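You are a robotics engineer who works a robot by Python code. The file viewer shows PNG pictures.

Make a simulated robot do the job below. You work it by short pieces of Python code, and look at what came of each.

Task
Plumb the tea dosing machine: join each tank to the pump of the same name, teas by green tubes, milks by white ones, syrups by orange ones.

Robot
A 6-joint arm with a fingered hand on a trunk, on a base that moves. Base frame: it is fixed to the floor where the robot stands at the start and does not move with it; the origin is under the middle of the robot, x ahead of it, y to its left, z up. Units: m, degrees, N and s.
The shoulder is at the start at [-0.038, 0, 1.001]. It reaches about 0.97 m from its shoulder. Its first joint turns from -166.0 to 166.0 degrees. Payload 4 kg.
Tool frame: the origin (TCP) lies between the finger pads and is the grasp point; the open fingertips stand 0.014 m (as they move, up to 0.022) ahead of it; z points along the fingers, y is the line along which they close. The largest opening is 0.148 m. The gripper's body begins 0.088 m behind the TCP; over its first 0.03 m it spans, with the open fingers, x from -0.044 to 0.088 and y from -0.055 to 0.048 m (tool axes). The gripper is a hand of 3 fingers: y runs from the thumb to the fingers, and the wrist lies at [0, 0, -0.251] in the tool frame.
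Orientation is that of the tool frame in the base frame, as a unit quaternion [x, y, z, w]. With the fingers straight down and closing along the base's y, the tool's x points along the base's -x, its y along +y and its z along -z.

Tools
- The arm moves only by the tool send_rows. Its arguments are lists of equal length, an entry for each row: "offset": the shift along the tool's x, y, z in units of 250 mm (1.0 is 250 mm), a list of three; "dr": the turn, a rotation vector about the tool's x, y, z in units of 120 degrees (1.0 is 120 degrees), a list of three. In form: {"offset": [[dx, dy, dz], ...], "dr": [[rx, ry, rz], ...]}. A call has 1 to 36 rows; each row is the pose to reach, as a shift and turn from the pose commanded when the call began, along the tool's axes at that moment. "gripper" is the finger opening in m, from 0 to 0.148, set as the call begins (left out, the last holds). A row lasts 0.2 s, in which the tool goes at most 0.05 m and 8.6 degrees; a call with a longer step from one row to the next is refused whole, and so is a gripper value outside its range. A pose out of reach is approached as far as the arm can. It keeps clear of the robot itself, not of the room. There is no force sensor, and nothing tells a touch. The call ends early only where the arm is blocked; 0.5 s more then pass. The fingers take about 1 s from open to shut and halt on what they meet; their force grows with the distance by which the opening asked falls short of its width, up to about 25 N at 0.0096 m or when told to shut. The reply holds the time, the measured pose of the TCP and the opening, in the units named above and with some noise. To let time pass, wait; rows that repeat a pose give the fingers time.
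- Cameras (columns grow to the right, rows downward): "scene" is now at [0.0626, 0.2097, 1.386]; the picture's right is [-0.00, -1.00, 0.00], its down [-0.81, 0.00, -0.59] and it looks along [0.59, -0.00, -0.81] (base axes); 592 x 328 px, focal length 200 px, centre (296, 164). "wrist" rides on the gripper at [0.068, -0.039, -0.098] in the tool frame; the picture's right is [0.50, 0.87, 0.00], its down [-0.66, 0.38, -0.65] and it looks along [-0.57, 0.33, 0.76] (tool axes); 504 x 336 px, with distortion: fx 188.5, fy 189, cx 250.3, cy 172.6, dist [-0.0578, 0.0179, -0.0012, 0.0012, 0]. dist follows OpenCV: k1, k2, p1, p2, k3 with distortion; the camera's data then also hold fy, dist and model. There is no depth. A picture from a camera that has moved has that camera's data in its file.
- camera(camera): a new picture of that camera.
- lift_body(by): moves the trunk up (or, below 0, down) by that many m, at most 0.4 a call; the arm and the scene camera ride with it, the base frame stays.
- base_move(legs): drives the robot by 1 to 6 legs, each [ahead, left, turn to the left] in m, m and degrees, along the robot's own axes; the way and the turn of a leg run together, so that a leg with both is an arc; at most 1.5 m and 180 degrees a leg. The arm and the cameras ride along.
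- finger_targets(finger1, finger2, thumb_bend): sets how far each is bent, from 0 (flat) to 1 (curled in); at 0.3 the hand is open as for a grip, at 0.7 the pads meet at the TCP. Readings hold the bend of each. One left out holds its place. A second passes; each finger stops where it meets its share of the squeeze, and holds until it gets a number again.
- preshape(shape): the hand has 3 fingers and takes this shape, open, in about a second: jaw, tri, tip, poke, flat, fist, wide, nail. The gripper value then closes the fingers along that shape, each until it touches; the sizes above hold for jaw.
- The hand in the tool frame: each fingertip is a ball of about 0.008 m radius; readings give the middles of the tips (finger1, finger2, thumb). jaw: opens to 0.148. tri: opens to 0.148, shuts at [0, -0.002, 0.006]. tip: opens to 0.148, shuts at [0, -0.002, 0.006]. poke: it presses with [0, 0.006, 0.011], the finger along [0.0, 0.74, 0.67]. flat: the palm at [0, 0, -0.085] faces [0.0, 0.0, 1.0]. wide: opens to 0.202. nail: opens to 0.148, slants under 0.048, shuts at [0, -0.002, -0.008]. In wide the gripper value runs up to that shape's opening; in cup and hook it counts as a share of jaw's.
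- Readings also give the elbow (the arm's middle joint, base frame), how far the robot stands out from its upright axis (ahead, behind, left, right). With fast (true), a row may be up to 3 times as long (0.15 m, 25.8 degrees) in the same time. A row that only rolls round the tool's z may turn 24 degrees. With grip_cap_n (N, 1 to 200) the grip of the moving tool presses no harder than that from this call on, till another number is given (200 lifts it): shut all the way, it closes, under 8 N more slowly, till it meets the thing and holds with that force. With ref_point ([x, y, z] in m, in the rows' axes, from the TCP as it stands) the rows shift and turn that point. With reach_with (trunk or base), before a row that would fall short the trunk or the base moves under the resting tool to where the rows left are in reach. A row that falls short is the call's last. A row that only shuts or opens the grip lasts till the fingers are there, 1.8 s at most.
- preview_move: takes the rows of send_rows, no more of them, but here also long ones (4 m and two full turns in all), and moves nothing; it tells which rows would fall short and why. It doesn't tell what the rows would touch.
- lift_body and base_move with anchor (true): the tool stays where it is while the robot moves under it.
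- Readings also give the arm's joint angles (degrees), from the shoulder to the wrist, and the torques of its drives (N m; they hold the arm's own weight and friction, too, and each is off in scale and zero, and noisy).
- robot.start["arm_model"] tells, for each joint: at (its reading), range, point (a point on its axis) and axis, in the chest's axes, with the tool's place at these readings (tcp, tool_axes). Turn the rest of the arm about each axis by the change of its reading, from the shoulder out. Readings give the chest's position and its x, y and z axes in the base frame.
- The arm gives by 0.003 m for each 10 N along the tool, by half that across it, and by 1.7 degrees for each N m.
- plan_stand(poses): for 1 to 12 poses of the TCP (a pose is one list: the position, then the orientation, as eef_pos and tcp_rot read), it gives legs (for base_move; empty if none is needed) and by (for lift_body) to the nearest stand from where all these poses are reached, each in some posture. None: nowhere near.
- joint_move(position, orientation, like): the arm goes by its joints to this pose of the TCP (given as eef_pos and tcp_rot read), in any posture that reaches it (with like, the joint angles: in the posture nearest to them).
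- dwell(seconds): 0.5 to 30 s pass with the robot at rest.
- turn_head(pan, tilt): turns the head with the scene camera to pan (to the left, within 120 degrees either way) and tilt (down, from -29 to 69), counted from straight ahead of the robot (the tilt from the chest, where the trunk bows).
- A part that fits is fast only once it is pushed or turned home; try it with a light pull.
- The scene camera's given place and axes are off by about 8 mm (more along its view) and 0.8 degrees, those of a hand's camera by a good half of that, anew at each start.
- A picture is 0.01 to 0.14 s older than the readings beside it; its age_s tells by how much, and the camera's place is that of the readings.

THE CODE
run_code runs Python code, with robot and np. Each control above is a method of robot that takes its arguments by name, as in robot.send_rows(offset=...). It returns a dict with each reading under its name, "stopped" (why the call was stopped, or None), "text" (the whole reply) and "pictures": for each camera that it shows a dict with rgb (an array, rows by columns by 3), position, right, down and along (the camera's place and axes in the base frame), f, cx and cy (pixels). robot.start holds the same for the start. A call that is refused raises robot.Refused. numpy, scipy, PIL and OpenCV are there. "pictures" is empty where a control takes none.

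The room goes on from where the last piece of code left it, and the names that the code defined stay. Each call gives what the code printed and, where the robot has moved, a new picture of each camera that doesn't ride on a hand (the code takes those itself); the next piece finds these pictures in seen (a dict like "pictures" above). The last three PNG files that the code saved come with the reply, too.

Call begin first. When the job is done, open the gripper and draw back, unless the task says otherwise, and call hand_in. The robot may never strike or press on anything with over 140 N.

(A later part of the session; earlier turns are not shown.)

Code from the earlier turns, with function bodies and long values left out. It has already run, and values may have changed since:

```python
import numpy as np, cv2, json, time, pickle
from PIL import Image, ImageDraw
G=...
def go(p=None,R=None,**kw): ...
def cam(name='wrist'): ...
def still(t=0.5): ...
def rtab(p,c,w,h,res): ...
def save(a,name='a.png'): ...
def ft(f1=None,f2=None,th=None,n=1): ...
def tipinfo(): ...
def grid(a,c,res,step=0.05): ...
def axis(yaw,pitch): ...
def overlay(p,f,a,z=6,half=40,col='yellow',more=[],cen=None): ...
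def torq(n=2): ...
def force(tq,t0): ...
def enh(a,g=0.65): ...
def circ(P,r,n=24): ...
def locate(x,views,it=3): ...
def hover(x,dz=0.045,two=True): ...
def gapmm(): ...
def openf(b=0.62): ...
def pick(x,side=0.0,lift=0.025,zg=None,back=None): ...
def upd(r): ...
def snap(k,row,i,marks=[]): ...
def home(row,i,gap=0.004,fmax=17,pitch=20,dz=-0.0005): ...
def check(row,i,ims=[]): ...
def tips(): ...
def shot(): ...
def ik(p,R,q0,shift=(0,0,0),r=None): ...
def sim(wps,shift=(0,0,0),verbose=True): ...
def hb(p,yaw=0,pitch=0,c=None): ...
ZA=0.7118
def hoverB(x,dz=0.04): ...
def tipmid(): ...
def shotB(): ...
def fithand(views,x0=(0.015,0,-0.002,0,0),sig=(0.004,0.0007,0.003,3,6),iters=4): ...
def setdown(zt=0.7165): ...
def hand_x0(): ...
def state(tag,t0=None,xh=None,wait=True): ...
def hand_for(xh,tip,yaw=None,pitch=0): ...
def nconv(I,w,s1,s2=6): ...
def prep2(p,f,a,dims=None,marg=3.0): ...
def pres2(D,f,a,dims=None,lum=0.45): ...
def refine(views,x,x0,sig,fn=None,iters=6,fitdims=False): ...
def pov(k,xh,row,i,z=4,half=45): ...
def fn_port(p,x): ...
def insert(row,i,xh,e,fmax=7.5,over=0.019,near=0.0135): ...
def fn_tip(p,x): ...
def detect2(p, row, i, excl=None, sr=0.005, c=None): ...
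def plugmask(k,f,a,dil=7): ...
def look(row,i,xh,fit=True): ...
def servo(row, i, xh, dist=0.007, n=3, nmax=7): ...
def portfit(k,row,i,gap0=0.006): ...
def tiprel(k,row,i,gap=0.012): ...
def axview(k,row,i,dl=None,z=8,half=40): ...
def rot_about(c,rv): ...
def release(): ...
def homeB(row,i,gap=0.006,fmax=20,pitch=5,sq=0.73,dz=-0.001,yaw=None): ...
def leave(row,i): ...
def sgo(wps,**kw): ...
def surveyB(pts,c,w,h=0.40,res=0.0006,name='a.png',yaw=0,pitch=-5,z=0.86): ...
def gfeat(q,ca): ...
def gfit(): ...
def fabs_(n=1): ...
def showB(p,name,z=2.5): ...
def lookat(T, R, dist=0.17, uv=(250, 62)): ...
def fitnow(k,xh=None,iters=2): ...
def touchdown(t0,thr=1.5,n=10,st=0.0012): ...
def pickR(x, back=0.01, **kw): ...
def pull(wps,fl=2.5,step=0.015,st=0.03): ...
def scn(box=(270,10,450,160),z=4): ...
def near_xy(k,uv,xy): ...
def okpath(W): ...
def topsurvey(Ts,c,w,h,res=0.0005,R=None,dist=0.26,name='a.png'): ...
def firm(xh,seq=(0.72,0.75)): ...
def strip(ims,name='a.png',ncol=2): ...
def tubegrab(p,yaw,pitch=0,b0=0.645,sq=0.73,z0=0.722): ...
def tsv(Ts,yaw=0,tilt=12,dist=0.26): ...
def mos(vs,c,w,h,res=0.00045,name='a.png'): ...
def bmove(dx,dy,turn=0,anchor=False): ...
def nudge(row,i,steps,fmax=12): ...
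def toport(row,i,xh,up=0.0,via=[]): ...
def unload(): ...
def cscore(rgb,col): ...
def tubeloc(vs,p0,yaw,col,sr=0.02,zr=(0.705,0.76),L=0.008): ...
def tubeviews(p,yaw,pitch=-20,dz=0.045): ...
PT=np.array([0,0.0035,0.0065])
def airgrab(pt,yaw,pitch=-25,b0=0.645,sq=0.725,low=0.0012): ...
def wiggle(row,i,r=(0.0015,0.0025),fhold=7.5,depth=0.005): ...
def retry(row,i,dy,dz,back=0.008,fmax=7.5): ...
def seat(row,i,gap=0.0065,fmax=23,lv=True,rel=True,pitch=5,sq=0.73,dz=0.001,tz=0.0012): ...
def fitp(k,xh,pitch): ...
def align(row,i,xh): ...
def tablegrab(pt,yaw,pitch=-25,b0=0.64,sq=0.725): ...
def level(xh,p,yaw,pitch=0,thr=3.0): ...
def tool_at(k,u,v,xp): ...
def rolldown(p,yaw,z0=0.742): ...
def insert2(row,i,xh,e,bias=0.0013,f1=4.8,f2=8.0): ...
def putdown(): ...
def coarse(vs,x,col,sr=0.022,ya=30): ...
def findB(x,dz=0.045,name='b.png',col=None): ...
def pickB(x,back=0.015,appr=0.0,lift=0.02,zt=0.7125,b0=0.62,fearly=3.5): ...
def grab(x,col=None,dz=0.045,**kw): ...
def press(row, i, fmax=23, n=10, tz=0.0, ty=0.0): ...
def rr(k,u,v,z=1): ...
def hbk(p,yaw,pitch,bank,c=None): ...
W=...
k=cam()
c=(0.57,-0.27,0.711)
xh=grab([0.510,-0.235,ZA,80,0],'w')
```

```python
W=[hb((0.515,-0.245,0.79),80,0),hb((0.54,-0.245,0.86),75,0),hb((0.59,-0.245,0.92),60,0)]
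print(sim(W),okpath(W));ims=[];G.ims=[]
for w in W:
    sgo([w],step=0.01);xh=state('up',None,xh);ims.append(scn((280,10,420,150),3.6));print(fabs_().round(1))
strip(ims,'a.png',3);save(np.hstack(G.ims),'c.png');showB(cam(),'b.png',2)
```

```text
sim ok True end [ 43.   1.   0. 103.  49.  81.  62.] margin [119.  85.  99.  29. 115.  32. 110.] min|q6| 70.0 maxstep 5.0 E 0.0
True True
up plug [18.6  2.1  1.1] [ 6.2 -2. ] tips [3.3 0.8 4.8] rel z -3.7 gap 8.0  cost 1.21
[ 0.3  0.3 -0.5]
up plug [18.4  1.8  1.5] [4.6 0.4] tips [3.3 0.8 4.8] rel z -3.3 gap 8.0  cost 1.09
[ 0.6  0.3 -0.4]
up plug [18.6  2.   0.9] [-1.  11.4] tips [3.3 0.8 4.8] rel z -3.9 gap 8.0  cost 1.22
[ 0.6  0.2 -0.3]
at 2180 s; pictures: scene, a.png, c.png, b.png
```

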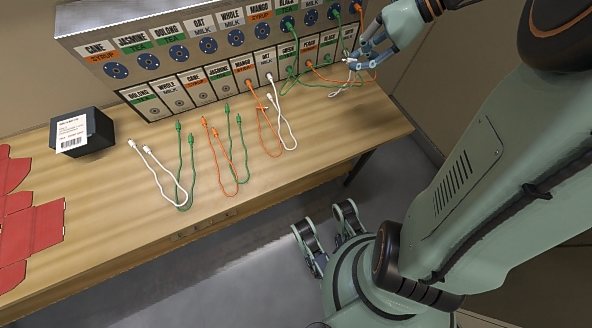

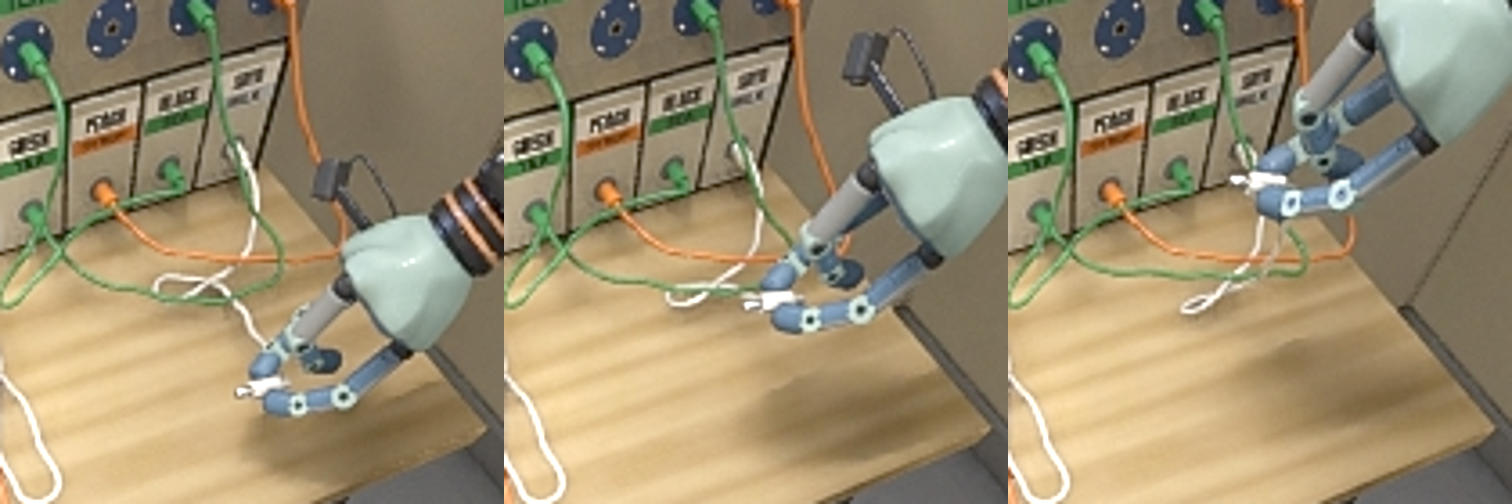

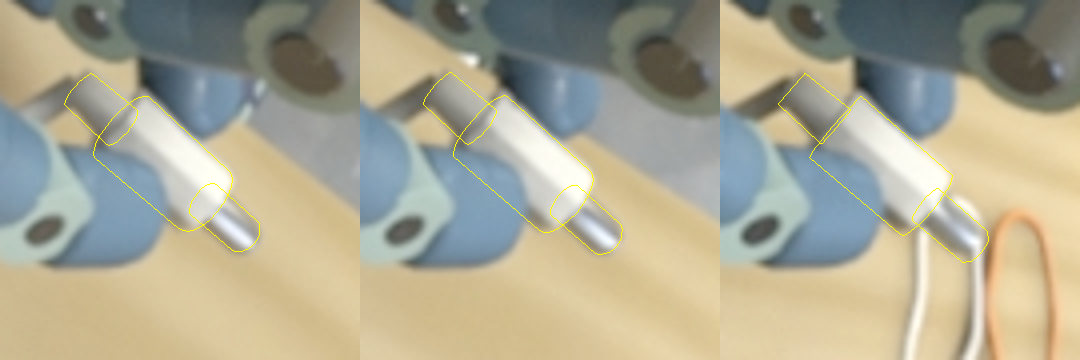

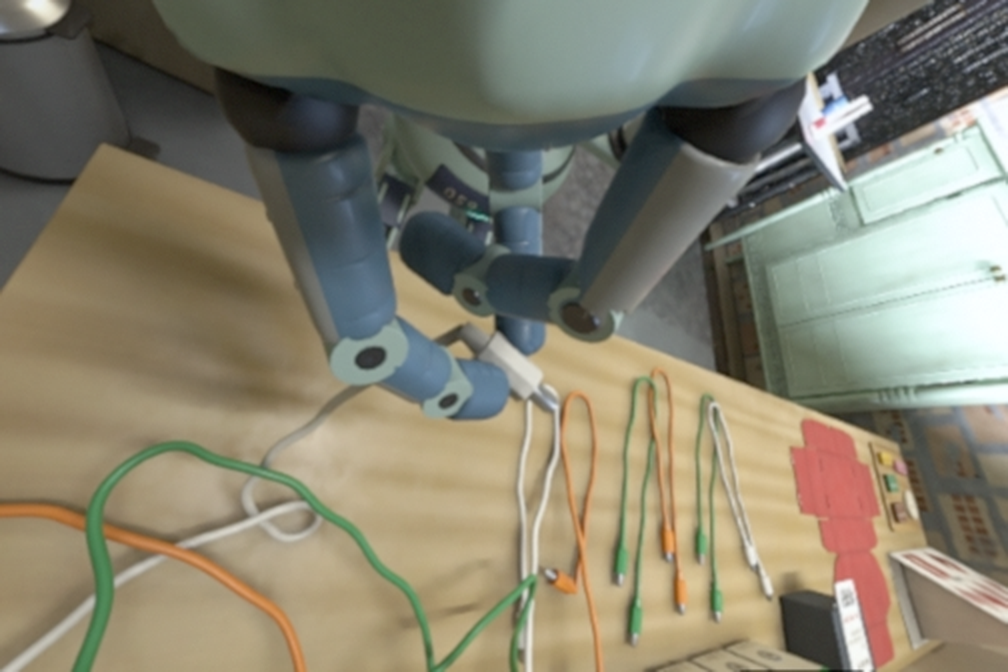

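```python
bmove(0,0.13,anchor=True);xh=np.array([0.0185,0.002,0.0014,4.6,-1.0]);G.ims=[];Xs=[]
for w in [hb((0.63,-0.245,0.915),35,0),hb((0.68,-0.245,0.91),10,0),hb((0.72,-0.24,0.905),0,0)]:
    sgo([w],step=0.012);x_=state('up',None,xh);Xs.append(x_)
save(np.hstack(G.ims),'c.png');showB(cam(),'b.png',2)
```

```text
None [0.16, 0.0571, 16.0] chest [0.123 0.01  0.882] pinch [ 0.59  -0.245  0.918] [54.7, 16.0, 0.0, 84.6, 47.1, 92.0, 57.7]
up plug [18.2  1.6  1.6] [3.4 5.6] tips [3.3 0.8 4.8] rel z -3.2 gap 8.0  cost 1.09
up plug [16.7  0.2  4.3] [4.  4.1] tips [3.3 0.8 4.8] rel z -0.6 gap 8.0  cost 0.97
up plug [17.2  0.6  3.4] [4.3 4.4] tips [3.3 0.8 4.8] rel z -1.4 gap 8.0  cost 0.92
at 2189 s; pictures: scene, c.png, b.png
```

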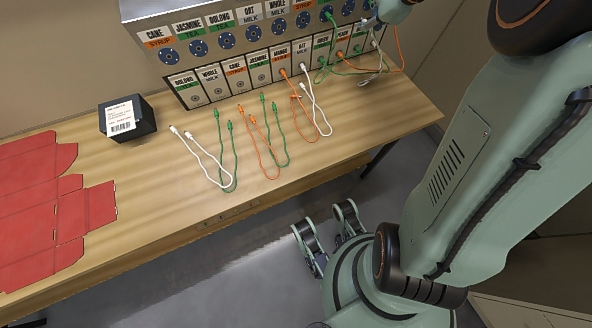

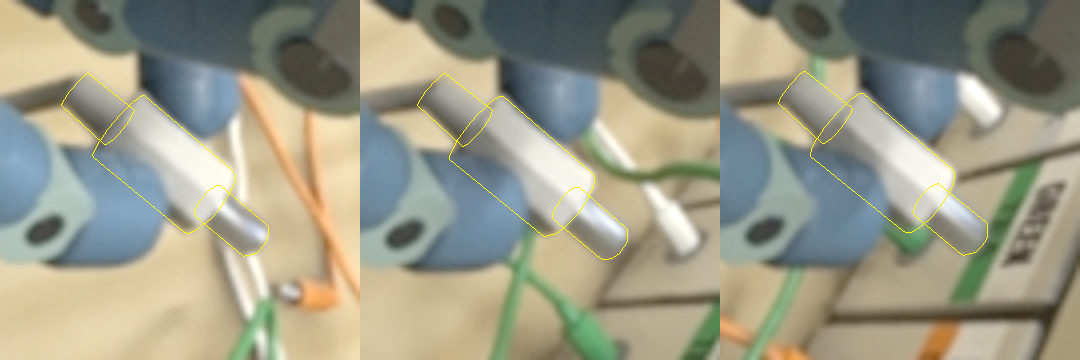

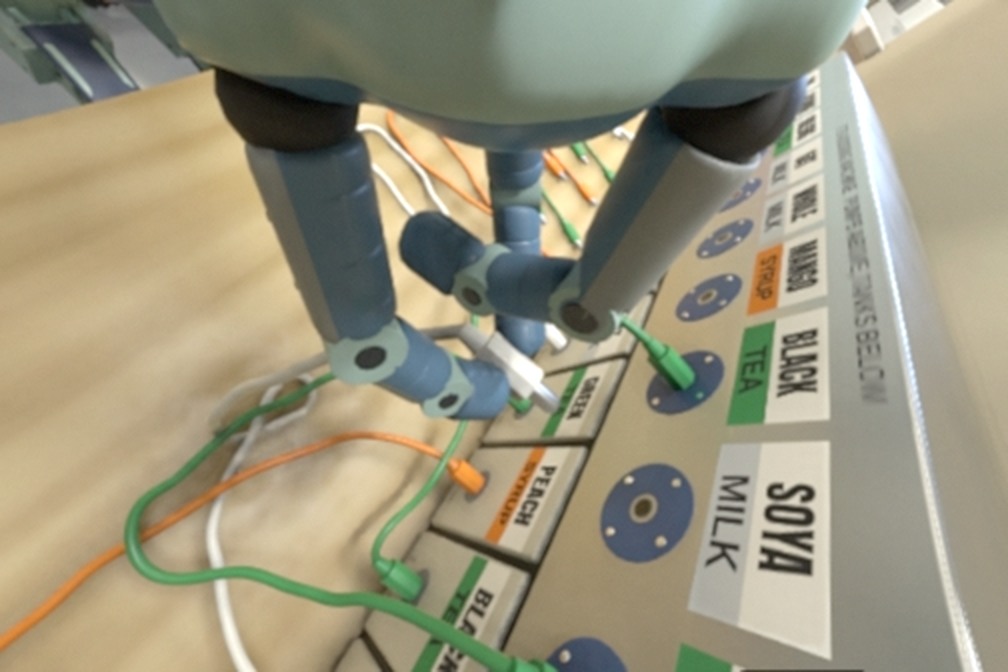

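```python
xh=np.array([0.0176,0.0012,0.0026,4.2,2.5])
xh,e=toport('P',8,xh)
d=insert2('P',8,xh,e,bias=0.0008)
```

```text
sim ok True end [ 30.  16.   0.  79.  33.  41. 138.] margin [126.  90.  99.  49. 114.  74.  34.] min|q6| 39.0 maxstep 8.0 E 0.0
 hand [16.7 -0.1  4.2] [4.6 5.9] port ([0.6, -0.5], 0.91, 1.0) tip-port [-32.6  -2.6   7.4] axis [1.5 3.5] gap 8.0
 hand [16.9 -0.2  4. ] [4.5 6.9] port ([-0.6, 0.8], 0.91, 1.0) tip-port [-24.2  -1.8   1.7] axis [0.9 2.9] gap 8.0
 hand [17.8  0.4  3.2] [-2.7 19. ] port ([0.6, -0.3], 0.9, 0.95) tip-port [-18.8  -5.8   9.9] axis [-6.1 14.1] gap 8.0
 mean [16.8 -0.3  4.2] [ 2.5 10.5]
 hand [16.8 -0.3  4.2] [ 2.5 10.5] port ([1.0, 0.8], 0.86, 0.96) tip-port [-11.5  -0.2  -0.4] axis [1.2 0. ] gap 8.0
 hand [16.8 -0.3  4.2] [ 2.5 10.5] port ([0.3, 0.0], 0.83, 0.91) tip-port [-8.6  0.   0.5] axis [1.2 0.1] gap 8.0
 hand [16.8 -0.3  4.2] [ 2.5 10.5] port ([0.8, 0.2], 0.81, 0.89) tip-port [-7.6 -1.3  1.4] axis [1.1 0.1] gap 8.0
-4.0:[0.1, 0.1, -0.6] -2.5:[-0.3, 0.1, -0.1] -1.0:[0.2, -0.1, 0.2] 0.5:[-0.2, 0.1, -0.3] 2.0:[-0.4, -0.4, -0.6] 3.5:[-1.3, -0.2, -1.0] 5.0:[-2.4, -0.1, -0.9] 6.5:[-2.8, -0.3, -1.5] 8.0:[-3.4, -0.3, -0.7] 9.5:[-4.4, 0.0, -0.7] 11.0:[-5.1, -0.5, -0.8]
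stage1 tips [-20.1   2.4   1.4] front est -4.1 gap 6.5 
12.5:[-7.1, -0.4, 0.0] 14.0:[-8.6, -0.5, -0.2]
stage2 tips [-19.    2.5   0.3] gap 6.1
at 2206 s; pictures: scene, c.png, a.png
```

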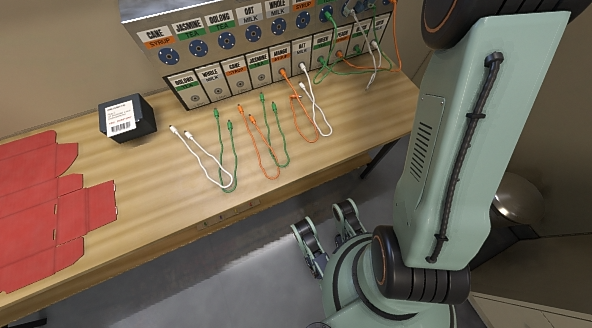

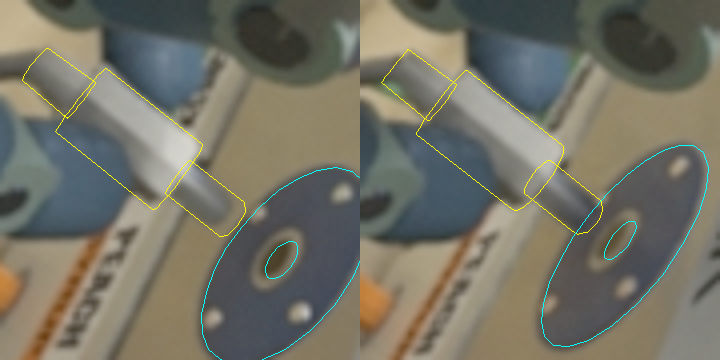

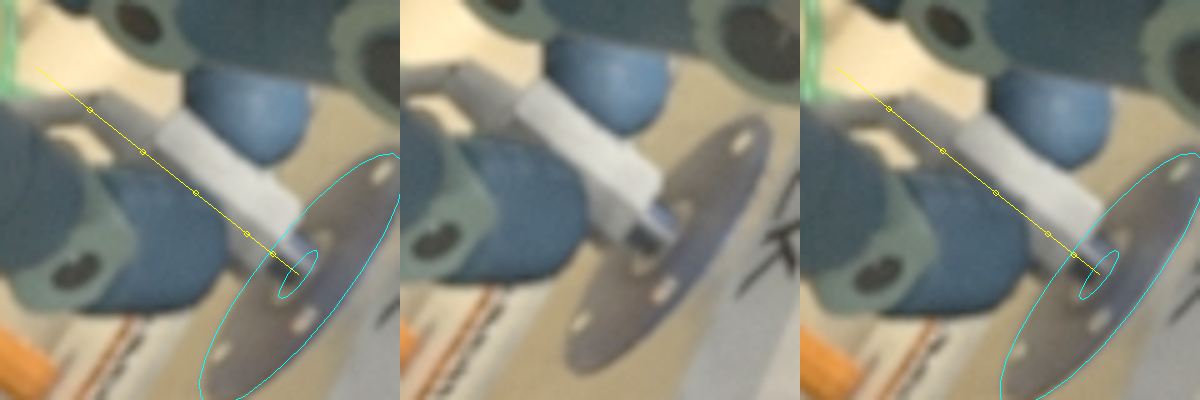

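```python
seat('P',8,0.006,dz=0.0005)
```

```text
closed [-39.8  -1.    4.3] gap -0.4 [-2.8 -0.8 -0.8]
-6@-39.7 -7@-39.5 -9@-38.2 -11@-38.2 -13@-37.9 -15@-37.8 -19@-37.0 -21@-37.5 -22@-37.1 -22@-37.2 -23@-37.0 | last [-23.    1.    0.5] [-37.   -0.8   0.6] gap 0.3
at 2222 s; pictures: scene, a.png
```

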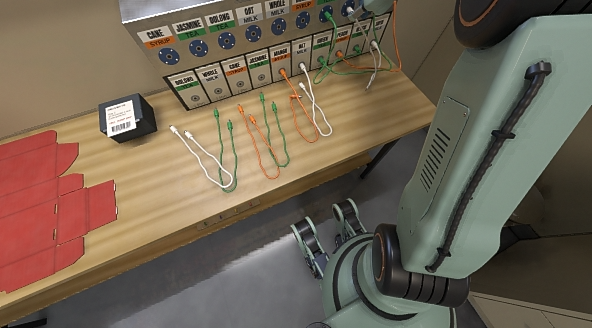

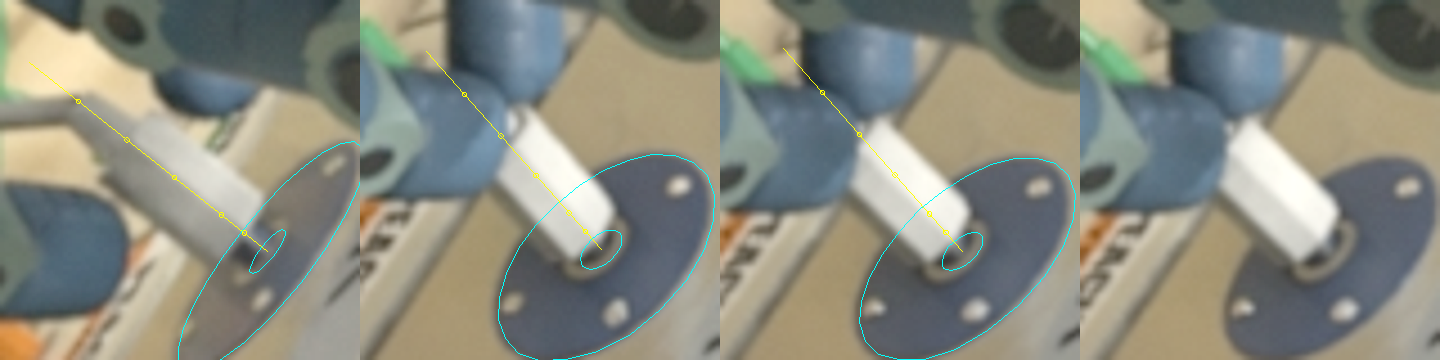

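```python
def reseat(row,i,gap,dz,tz=0.0005,fmax=23):
    unload();ft(0.68,0.68);ft(0.64,0.64);seat(row,i,gap,fmax=fmax,rel=False,dz=dz,tz=tz)
reseat('P',8,0.0065,-0.0028)
```

```text
closed [-40.7   0.9  -1.3] gap 0.7 [-1.8 -0.4 -0.4]
-4@-40.9 -6@-40.9 -6@-40.8 -8@-40.2 -11@-39.3 -11@-38.8 -13@-38.0 -11@-34.2 -12@-33.7 -14@-34.3 -16@-33.9 -18@-33.1 -18@-33.7 -21@-34.4 -22@-33.6 -21@-33.5 -21@-33.1 | last [-20.8  -0.4  -5.6] [-33.1   0.4  -0.4] gap 1.1
at 2241 s; pictures: scene, a.png
```

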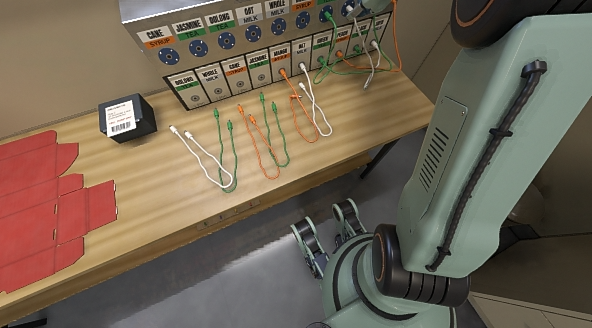

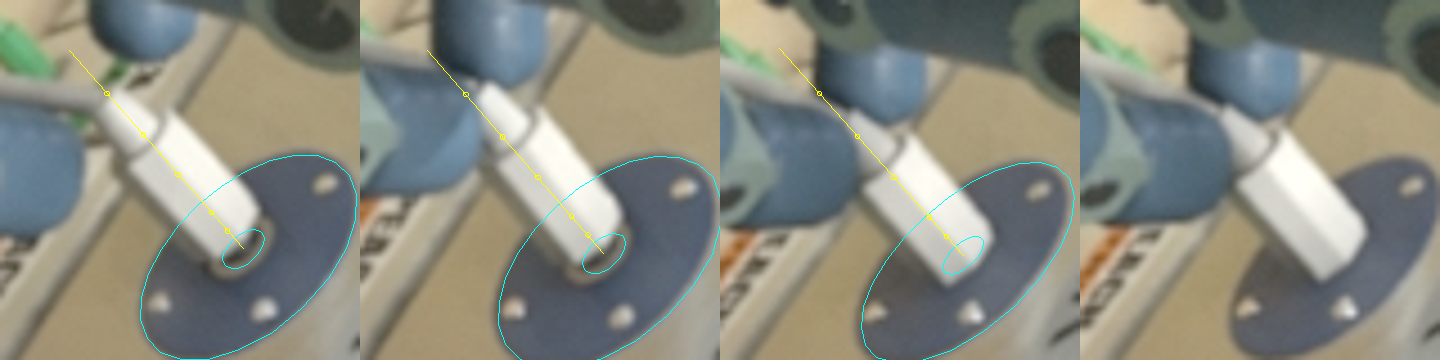

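```python
G.etol=0.035;leave('P',8);G.etol=0.012
sgo([hb((0.68,-0.24,0.98),10,-5)])
bmove(0,0.27)
vs=tsv([(0.72,-0.04),(0.60,-0.02),(0.60,0.12),(0.72,0.12)])
mos(vs,(0.63,0.05,0.709),0.50,0.42);
```

```text
None [0.0888, 0.3147, 16.2] chest [0.121 0.282 0.882] pinch [0.676 0.033 0.981] [43.5, 3.3, 0.0, 87.7, 42.1, 60.8, 114.3]
at 2259 s; pictures: scene, b.png, a.png
```

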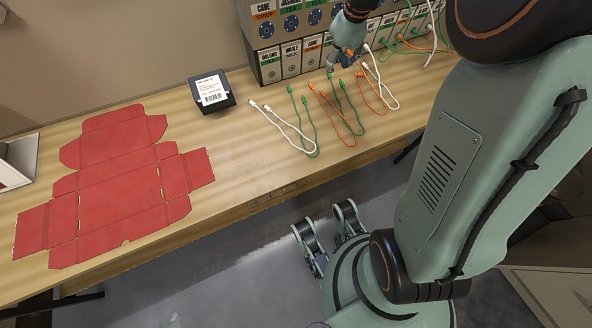

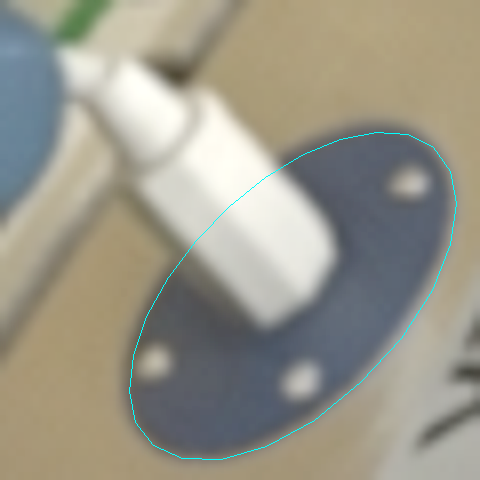

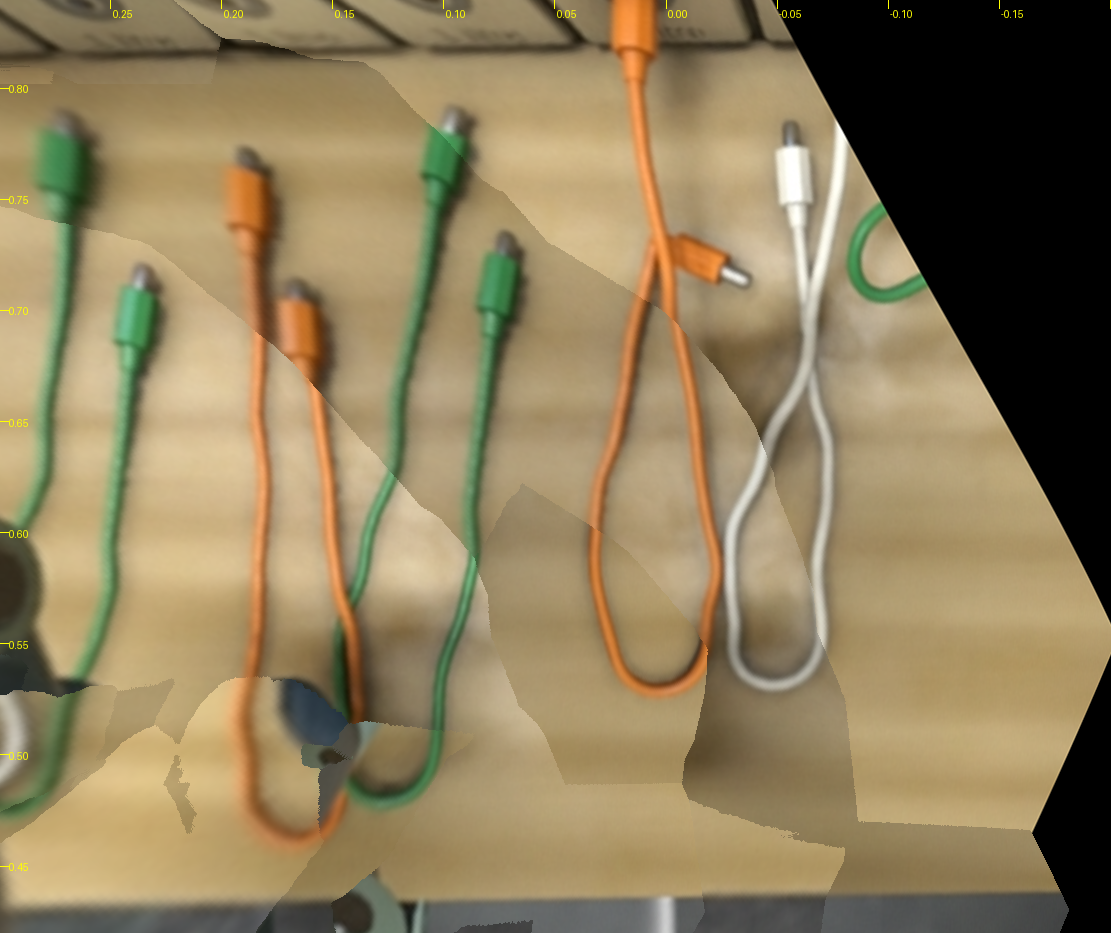

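```python
ft(0.635,0.635)
sgo([hb((0.66,0.03,0.82),0,-20)])
vs=tubeviews((0.695,0.015,0.715),-5,-20)
pt2,yw=tubeloc(vs,(0.695,-0.008),5,'o',sr=0.008,zr=(0.72,0.75));a1=np.array(Image.open('a.png'))
pt,yw=tubeloc(vs,(0.695,0.016),-10,'o',sr=0.006,zr=(0.707,0.715));strip([a1,np.array(Image.open('a.png'))],'a.png',1)
```

```text
tube 0.96 [ 0.6953 -0.012   0.7424] (-5, 20)
tube 0.86 [0.6946 0.0135 0.7084] (-10, -20)
at 2263 s; pictures: scene, a.png
```

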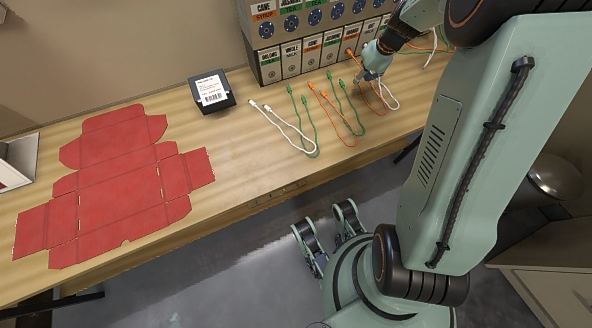

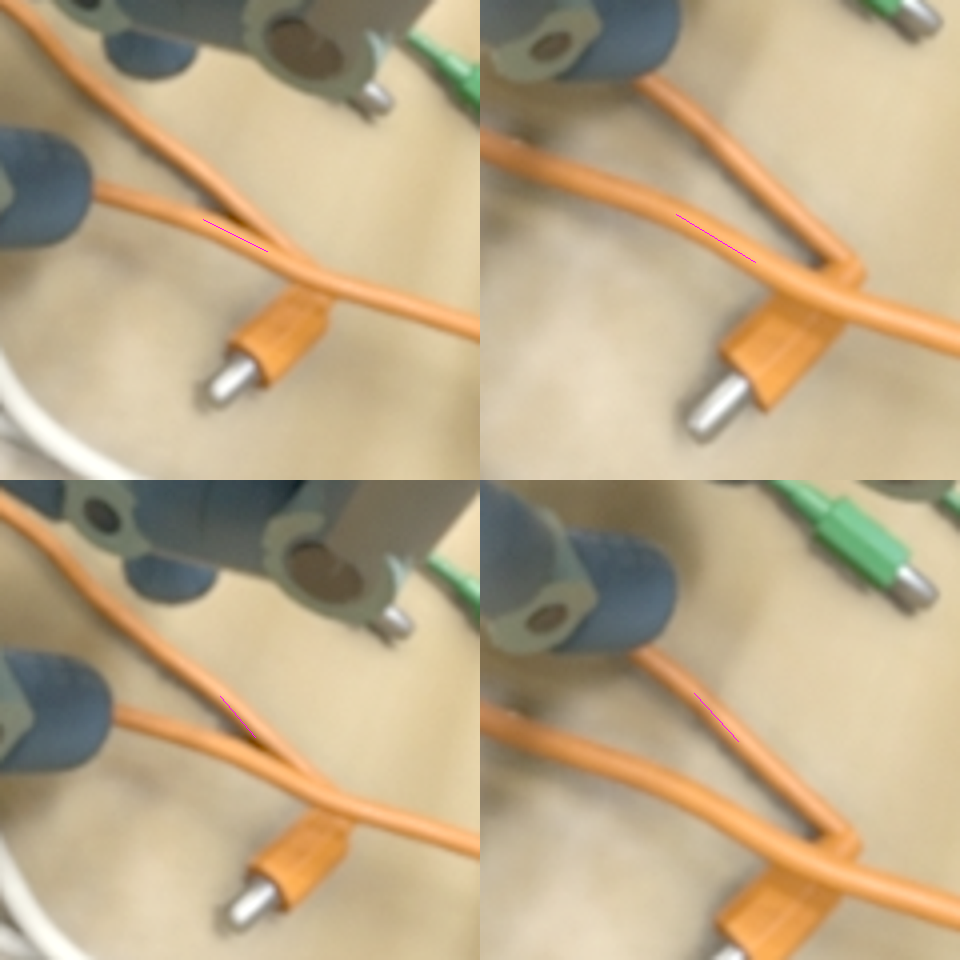

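```python
def tablegrab(pt,yaw,pitch=-25,b0=0.645,sq=0.72,thr=3.5):
    G.ims=[];ft(b0,b0);g=np.array([pt[0],pt[1],0.722])
    sgo([hb(g+[0,0,0.03],yaw,pitch,PT)],step=0.02);t0=torq(2);G.t0=t0
    go(*hb(g,yaw,pitch,PT),step=0.007);F=force(torq(2),t0)
    if np.linalg.norm(F)>3.5: shotB();save(np.hstack(G.ims));raise RuntimeError('touch early %s'%F)
    g[2]=0.7185;go(*hb(g,yaw,pitch,PT))
    for i in range(7):
        g[2]-=0.0012;go(*hb(g,yaw,pitch,PT));F=force(torq(2),t0)
        if F[2]>1.5: break
    print('down',g.round(4),tipmid().round(4),F.round(1));shotB()
    for b in (0.675,0.695):
        ft(b,b)
        for i in range(3):
            F=force(torq(2),t0)
            if F[2]>thr: break
            g[2]-=0.001;go(*hb(g,yaw,pitch,PT))
        print(b,round(g[2],4),F.round(1),tipmid().round(4),round(gapmm(),1))
    ft(sq,sq,None,2);print(tipinfo(),tipmid().round(4));shotB()
    go(G.cp+[0,0,0.02],step=0.007);still();shotB();print('gap',round(gapmm(),1));save(np.hstack(G.ims),'b.png')
tablegrab((0.698,0.0125),-8)
sgo([hb((0.695,0.035,0.745),-5,-22,PT),hb((0.685,0.04,0.775),-5,-22,PT)],step=0.01);still(1);showB(cam(),'a.png',2);print(gapmm())
```

```text
down [0.698  0.0125 0.7149] [0.692  0.0118 0.7148] [ 0.6 -0.2  2.4]
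0.675 0.7129 [-0.4 -0.3  4.1] [0.6933 0.012  0.7136] 5.7
0.695 0.7129 [-0.4 -0.3  4.6] [0.6945 0.0087 0.7142] 0.6
r [ 8.7  6.3 27.8] z [  5.    4.4 -41.2] gap -1.7 mid [1.5 2.2 4.7] bend [0.7, 0.71, 1.0] [0.6975 0.011  0.715 ]
gap -1.0
-0.9623805075404324
at 2284 s; pictures: scene, b.png, a.png
```

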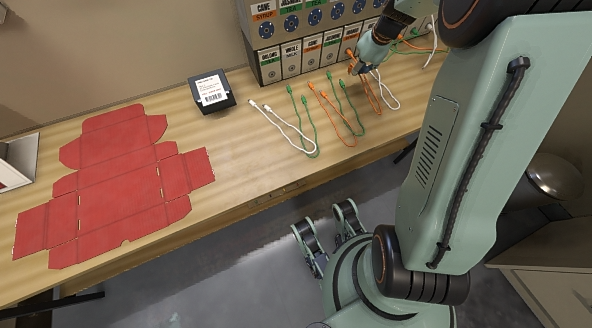

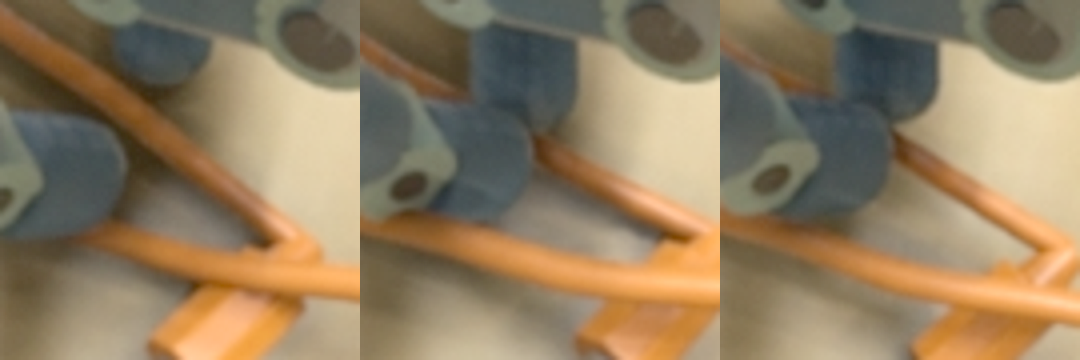

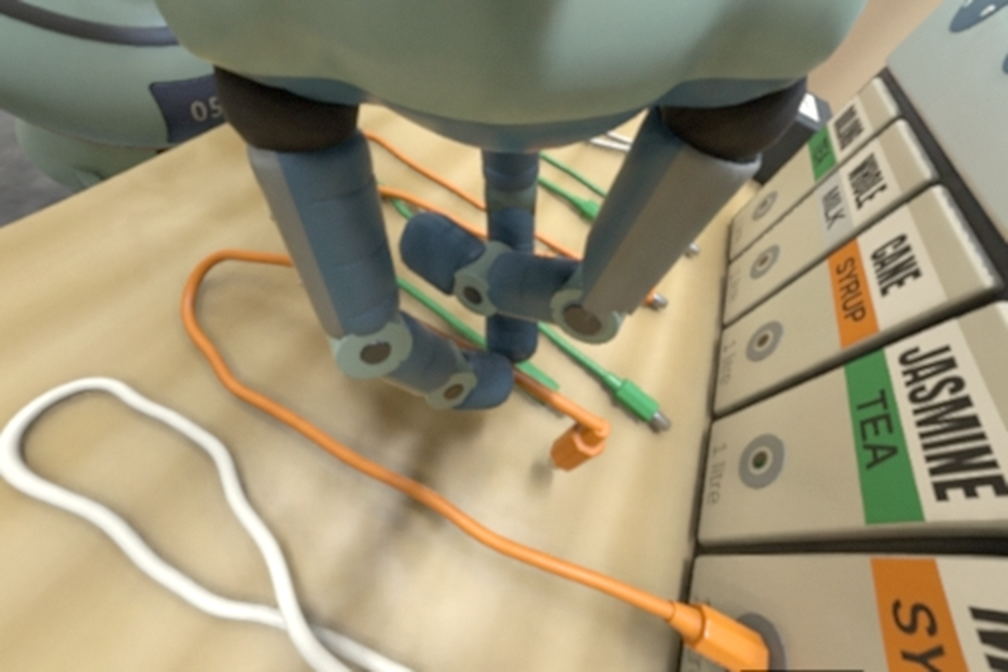

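```python
def laydown(p0,p1,yaw,pitch=-22,z0=0.757,z1=0.718):
    G.ims=[];p0=np.array(p0,float);p1=np.array(p1,float)
    sgo([hb((*p0,z0+0.02),yaw,pitch,PT)],step=0.012);still(1.2)
    for s,z in ((0,z0),(0.45,0.55*z0+0.45*z1-0.002),(1,z1)):
        sgo([hb((*(p0+(p1-p0)*s),z),yaw,pitch,PT)],step=0.008);still(0.5);shotB()
    ft(0.69,0.69);ft(0.665,0.665);ft(0.64,0.64);still();shotB();save(np.hstack(G.ims),'b.png');go(G.cp+[0,0,0.06],step=0.012);openf(0.62)
laydown((0.728,0.036),(0.672,0.034),-3)
sgo([hb((0.70,-0.02,0.82),0,-10)]);still();k=cam();c=(0.73,0.0,0.711);save(np.array(grid(rtab(k,c,0.22,0.18,0.0003),c,0.0003,0.02)))
```

```text
at 2301 s; pictures: scene, b.png, a.png
```

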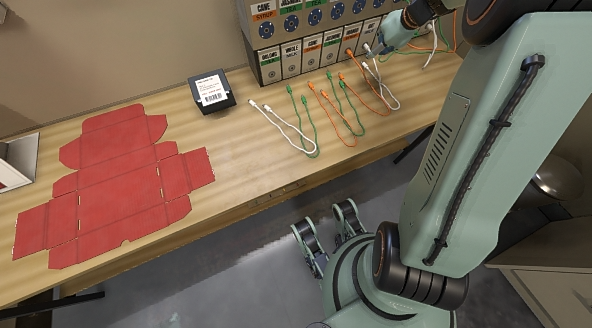

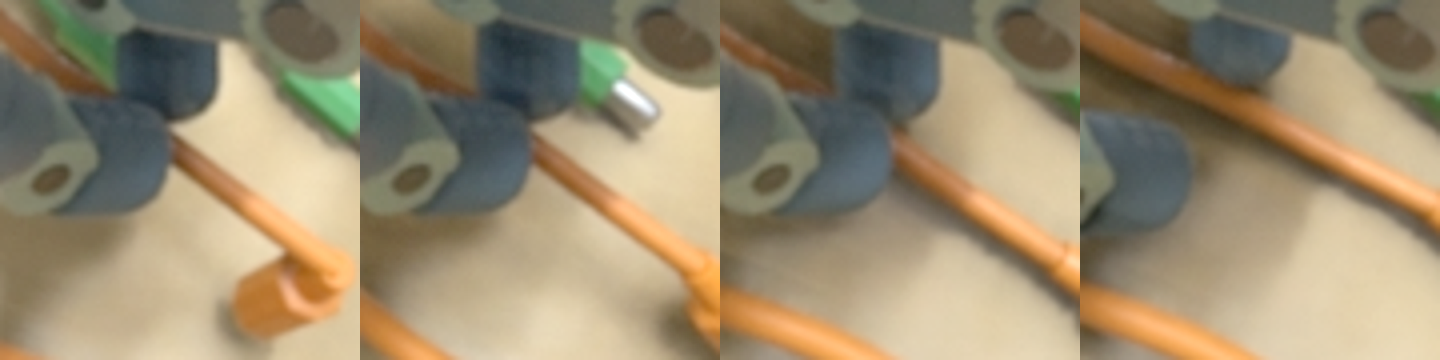

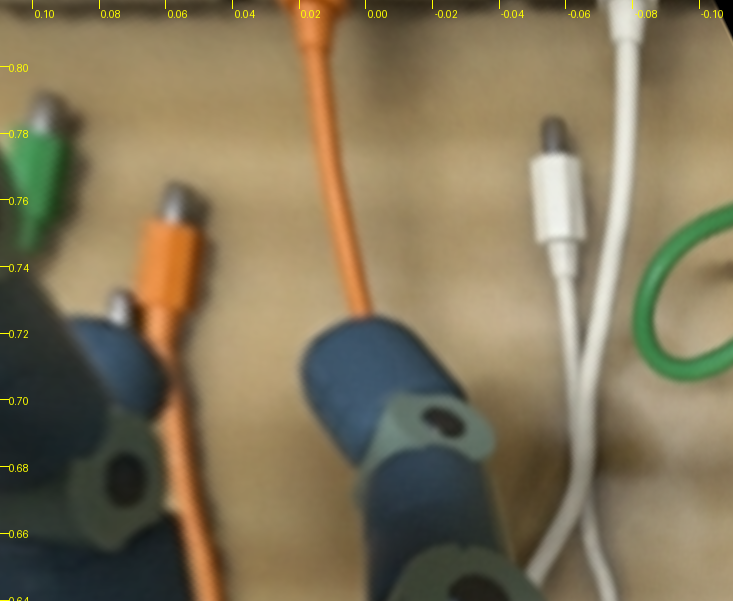

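```python
ft(0.635,0.635)
vs=tubeviews((0.66,0.047,0.712),10,-22)
pt,yw=tubeloc(vs,(0.66,0.047),10,'o',sr=0.01,zr=(0.707,0.712))
tablegrab(pt,10)
sgo([hb((pt[0]-0.008,pt[1]-0.04,0.724),5,-25,PT),hb((pt[0]-0.012,pt[1]-0.04,0.717),5,-25,PT)],step=0.006);still()
showB(cam(),'a.png',2)
```

```text
tube 0.79 [0.6597 0.049  0.7119] (0, 20)
down [0.6597 0.049  0.7149] [0.6539 0.0462 0.7144] [ 0.3 -0.1  3.9]
0.675 0.7139 [ 0.5 -0.7  4.7] [0.6561 0.0469 0.7142] 6.7
0.695 0.7139 [ 0.4 -0.3  4. ] [0.6569 0.0484 0.716 ] 1.1
r [ 9.7  7.5 28.2] z [  5.3   5.2 -38.6] gap 0.6 mid [1.  2.  5.2] bend [0.7, 0.71, 1.0] [0.6615 0.0477 0.7142]
gap 0.6
at 2324 s; pictures: scene, b.png, a.png
```

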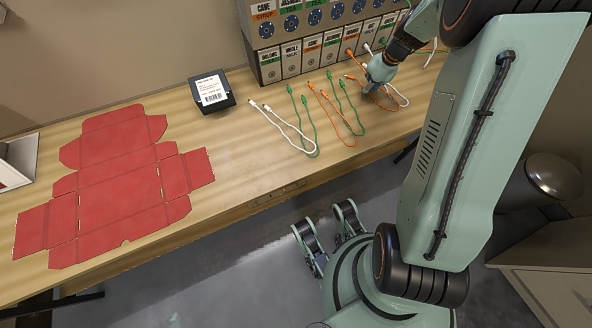

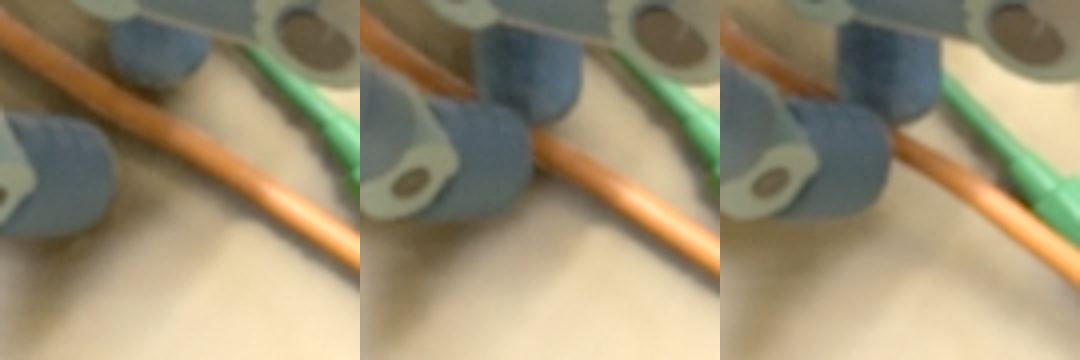

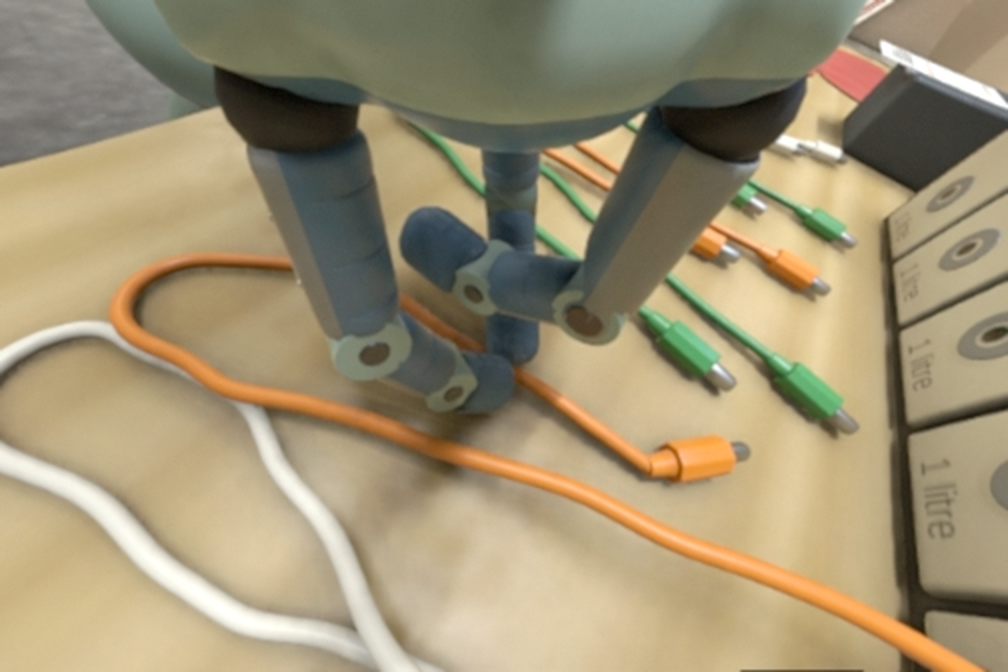

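```python
ft(0.69,0.69);ft(0.665,0.665);ft(0.64,0.64);still();go(G.cp+[0,0,0.06],step=0.012);openf(0.62)
sgo([hb((0.69,-0.03,0.82),20,-10)]);still();k=cam();c=(0.72,0.02,0.711);save(np.array(grid(rtab(k,c,0.2,0.16,0.0003),c,0.0003,0.02)))
```

```text
at 2332 s; pictures: scene, a.png
```

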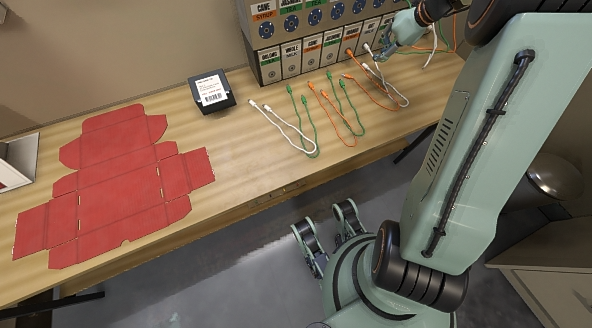

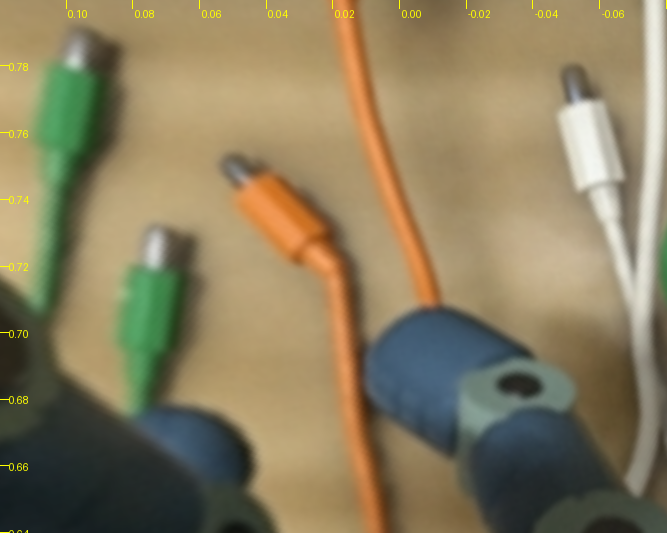

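```python
xh=grab([0.743,0.043,ZA,48,0],'o',dz=0.06)
```

```text
coarse [7.491002e+02 7.430000e-01 4.300000e-02 4.300000e+01]
plug [ 0.7419  0.0426  0.7112 42.2849 -0.191 ] 1.13
down 0.716 [0.7306 0.0307 0.7168] [0.3 0.2 1.2]
shut 0.3 [0.7322 0.0329 0.719 ] [-0.1  0.4  0.3]
shut -2.0 [0.7343 0.035  0.7212] [ 0.2  0.3 -0.5]
up plug [17.6  0.6  9.2] [-3.9 -3.1] tips [3.  0.2 8.1] rel z 1.1 gap -2.8 [-0.4  0.1 -0.4] cost 1.08
Traceback (most recent call last):
  File "code222", line 1, in <module>
    xh=grab([0.743,0.043,ZA,48,0],'o',dz=0.06)
  File "code197", line 23, in grab
    x=findB(np.array(x,float),dz,col=col);G.x=x;xh=pickB(x,**kw);return firm(xh,(0.75,))
                                                   ~~~~~^^^^^^^^
  File "code197", line 20, in pickB
    if not 6<gapmm()<16: raise RuntimeError('no plug?')
                         ^^^^^^^^^^^^^^^^^^^^^^^^^^^^^^
RuntimeError: no plug?
at 2348 s; pictures: scene, b.png, a.png
```

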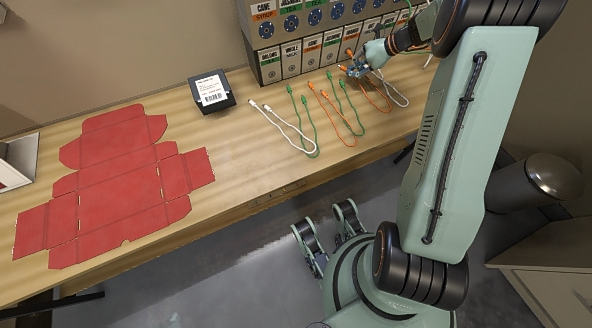

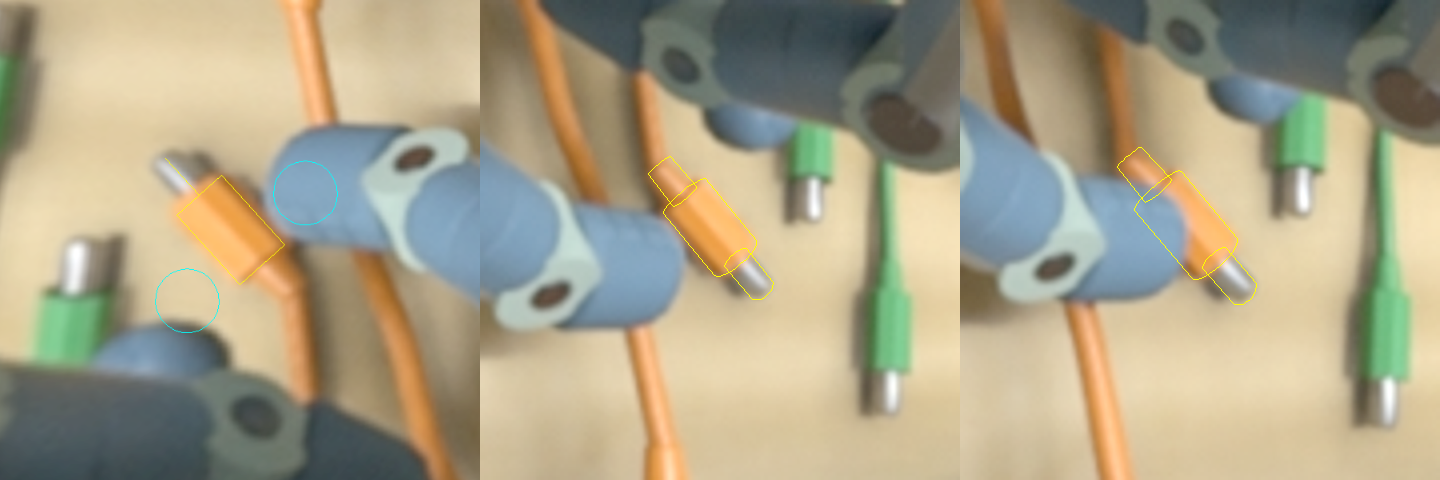

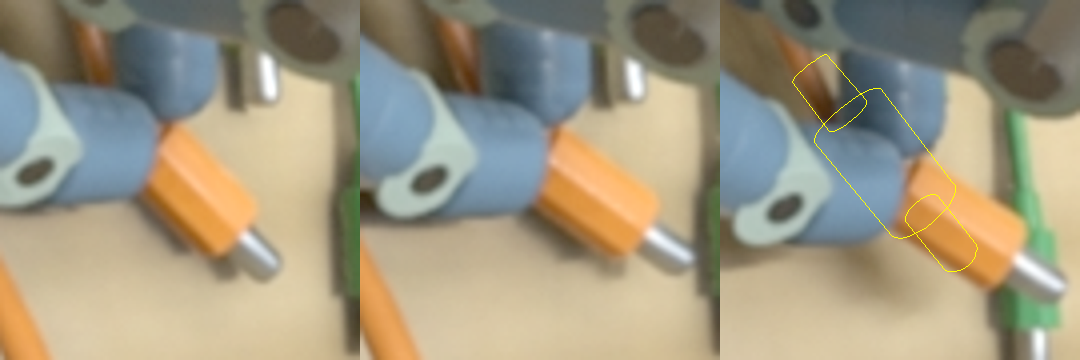

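```python
def pickB(x,back=0.015,appr=0.0,lift=0.02,zt=0.7125,b0=0.62,fearly=3.5,col=None):
    G.ims=[];a=axis(x[3],0);n=np.array([-a[1],a[0],0]);g=x[:3]-back*a;g[2]=zt+0.008;yaw=x[3]
    ft(b0,b0)
    sgo([hb(g+appr*n+[0,0,0.022],yaw)],step=0.02);t0=torq(2)
    if appr:
        go(*hb(g+appr*n+[0,0,0.0075],yaw),step=0.006);go(*hb(g+[0,0,0.0075],yaw),step=0.005)
    go(*hb(g,yaw),step=0.006);F=force(torq(2),t0)
    if np.linalg.norm(F)>fearly: shotB();save(np.hstack(G.ims));raise RuntimeError('touch early %s'%F)
    for it in range(2):
        k=cam();x2=coarse([k],x,col,0.015,20) if col else x;x2=locate(x2,[k]);x2=refine([k],x2,x2,[.004,.004,.0003,8,0.3],iters=3)
        dv=x2[:3]-x[:3];dv[2]=0;dy=x2[3]-yaw
        if it==0: G.ims.append(enh(overlay(k,x2[:3],axis(*x2[3:]),4,45)))
        print('recheck',(dv@a*1000).round(1),(dv@n*1000).round(1),round(dy,1))
        if abs(dv@a)<0.003 and abs(dv@n)<0.003 and abs(dy)<9: break
        x=x2;yaw=x[3];a=axis(yaw,0);n=np.array([-a[1],a[0],0]);g=x[:3]-back*a;g[2]=zt+0.008;sgo([hb(g,yaw)],step=0.005);still()
    ft(0.642,0.642);g[2]=zt+0.0035;go(*hb(g,yaw));F0=force(torq(2),t0)
    for i in range(7):
        g[2]-=0.0012;go(*hb(g,yaw));F=force(torq(2),t0)
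        if (F[2]-min(F0[2],0)>1.3 and g[2]<0.7142) or F[2]>4.5: break
    print('down',round(g[2],4),tipmid().round(4),F.round(1))
    ft(0.69,0.69,None,2);F=force(torq(1),t0);print('shut %.1f'%gapmm(),tipmid().round(4),F.round(1));shotB()
    if gapmm()<6: save(np.hstack(G.ims));raise RuntimeError('missed')
    go(G.cp-[0,0,0.0022 if F[2]<3.5 else 0.001]);ft(0.72,0.72,None,2);F=force(torq(1),t0);print('shut %.1f'%gapmm(),tipmid().round(4),F.round(1))
    go(G.cp+[0,0,0.008],step=0.004);go(G.cp+[0,0,lift-0.006],step=0.01)
    xh=state('up',t0);save(np.hstack(G.ims))
    if not 6<gapmm()<16: raise RuntimeError('no plug?')
    return xh
def grab(x,col=None,dz=0.045,**kw):
    x=findB(np.array(x,float),dz,col=col);G.x=x;xh=pickB(x,col=col,**kw);return firm(xh,(0.75,))
go(G.cp+[-0.016,-0.014,0],step=0.006);putdown()
xh=grab([0.738,0.042,ZA,45,0],'o',dz=0.06)
```

```text
coarse [4.856483e+02 7.450000e-01 3.710000e-02 1.500000e+01]
plug [ 0.7485  0.0287  0.7118 -4.4173  0.2815] 1.55
coarse [ 6.549584e+02  7.527000e-01  2.520000e-02 -1.941730e+01]
recheck 2.9 -3.4 -16.3
coarse [ 6.997476e+02  7.533000e-01  2.440000e-02 -2.073440e+01]
recheck -0.1 -0.4 0.0
down 0.7136 [0.7348 0.0288 0.7139] [ 3.  -2.   1.4]
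shut 9.2 [0.7393 0.0275 0.714 ] [ 5.3 -2.6  3.5]
shut 10.0 [0.7419 0.0256 0.7155] [ 2.8 -2.3 -1.6]
up plug [15.8 -0.7  5.5] [4.  0.7] tips [ 3.2 -0.9  5.8] rel z -0.3 gap 10.0 [ 1.2 -0.2  0.2] cost 0.70
sq 0.75 plug [15.6 -1.   5.5] [3.6 0.8] tips [ 2.9 -0.9  6.6] rel z -1.1 gap 7.5  cost 0.72
r [12.9 10.7 27.9] z [  6.7   4.8 -40.1] gap 7.5 mid [0.9 1.6 5.8] bend [0.67, 0.69, 1.0]
at 2383 s; pictures: scene, b.png, a.png
```

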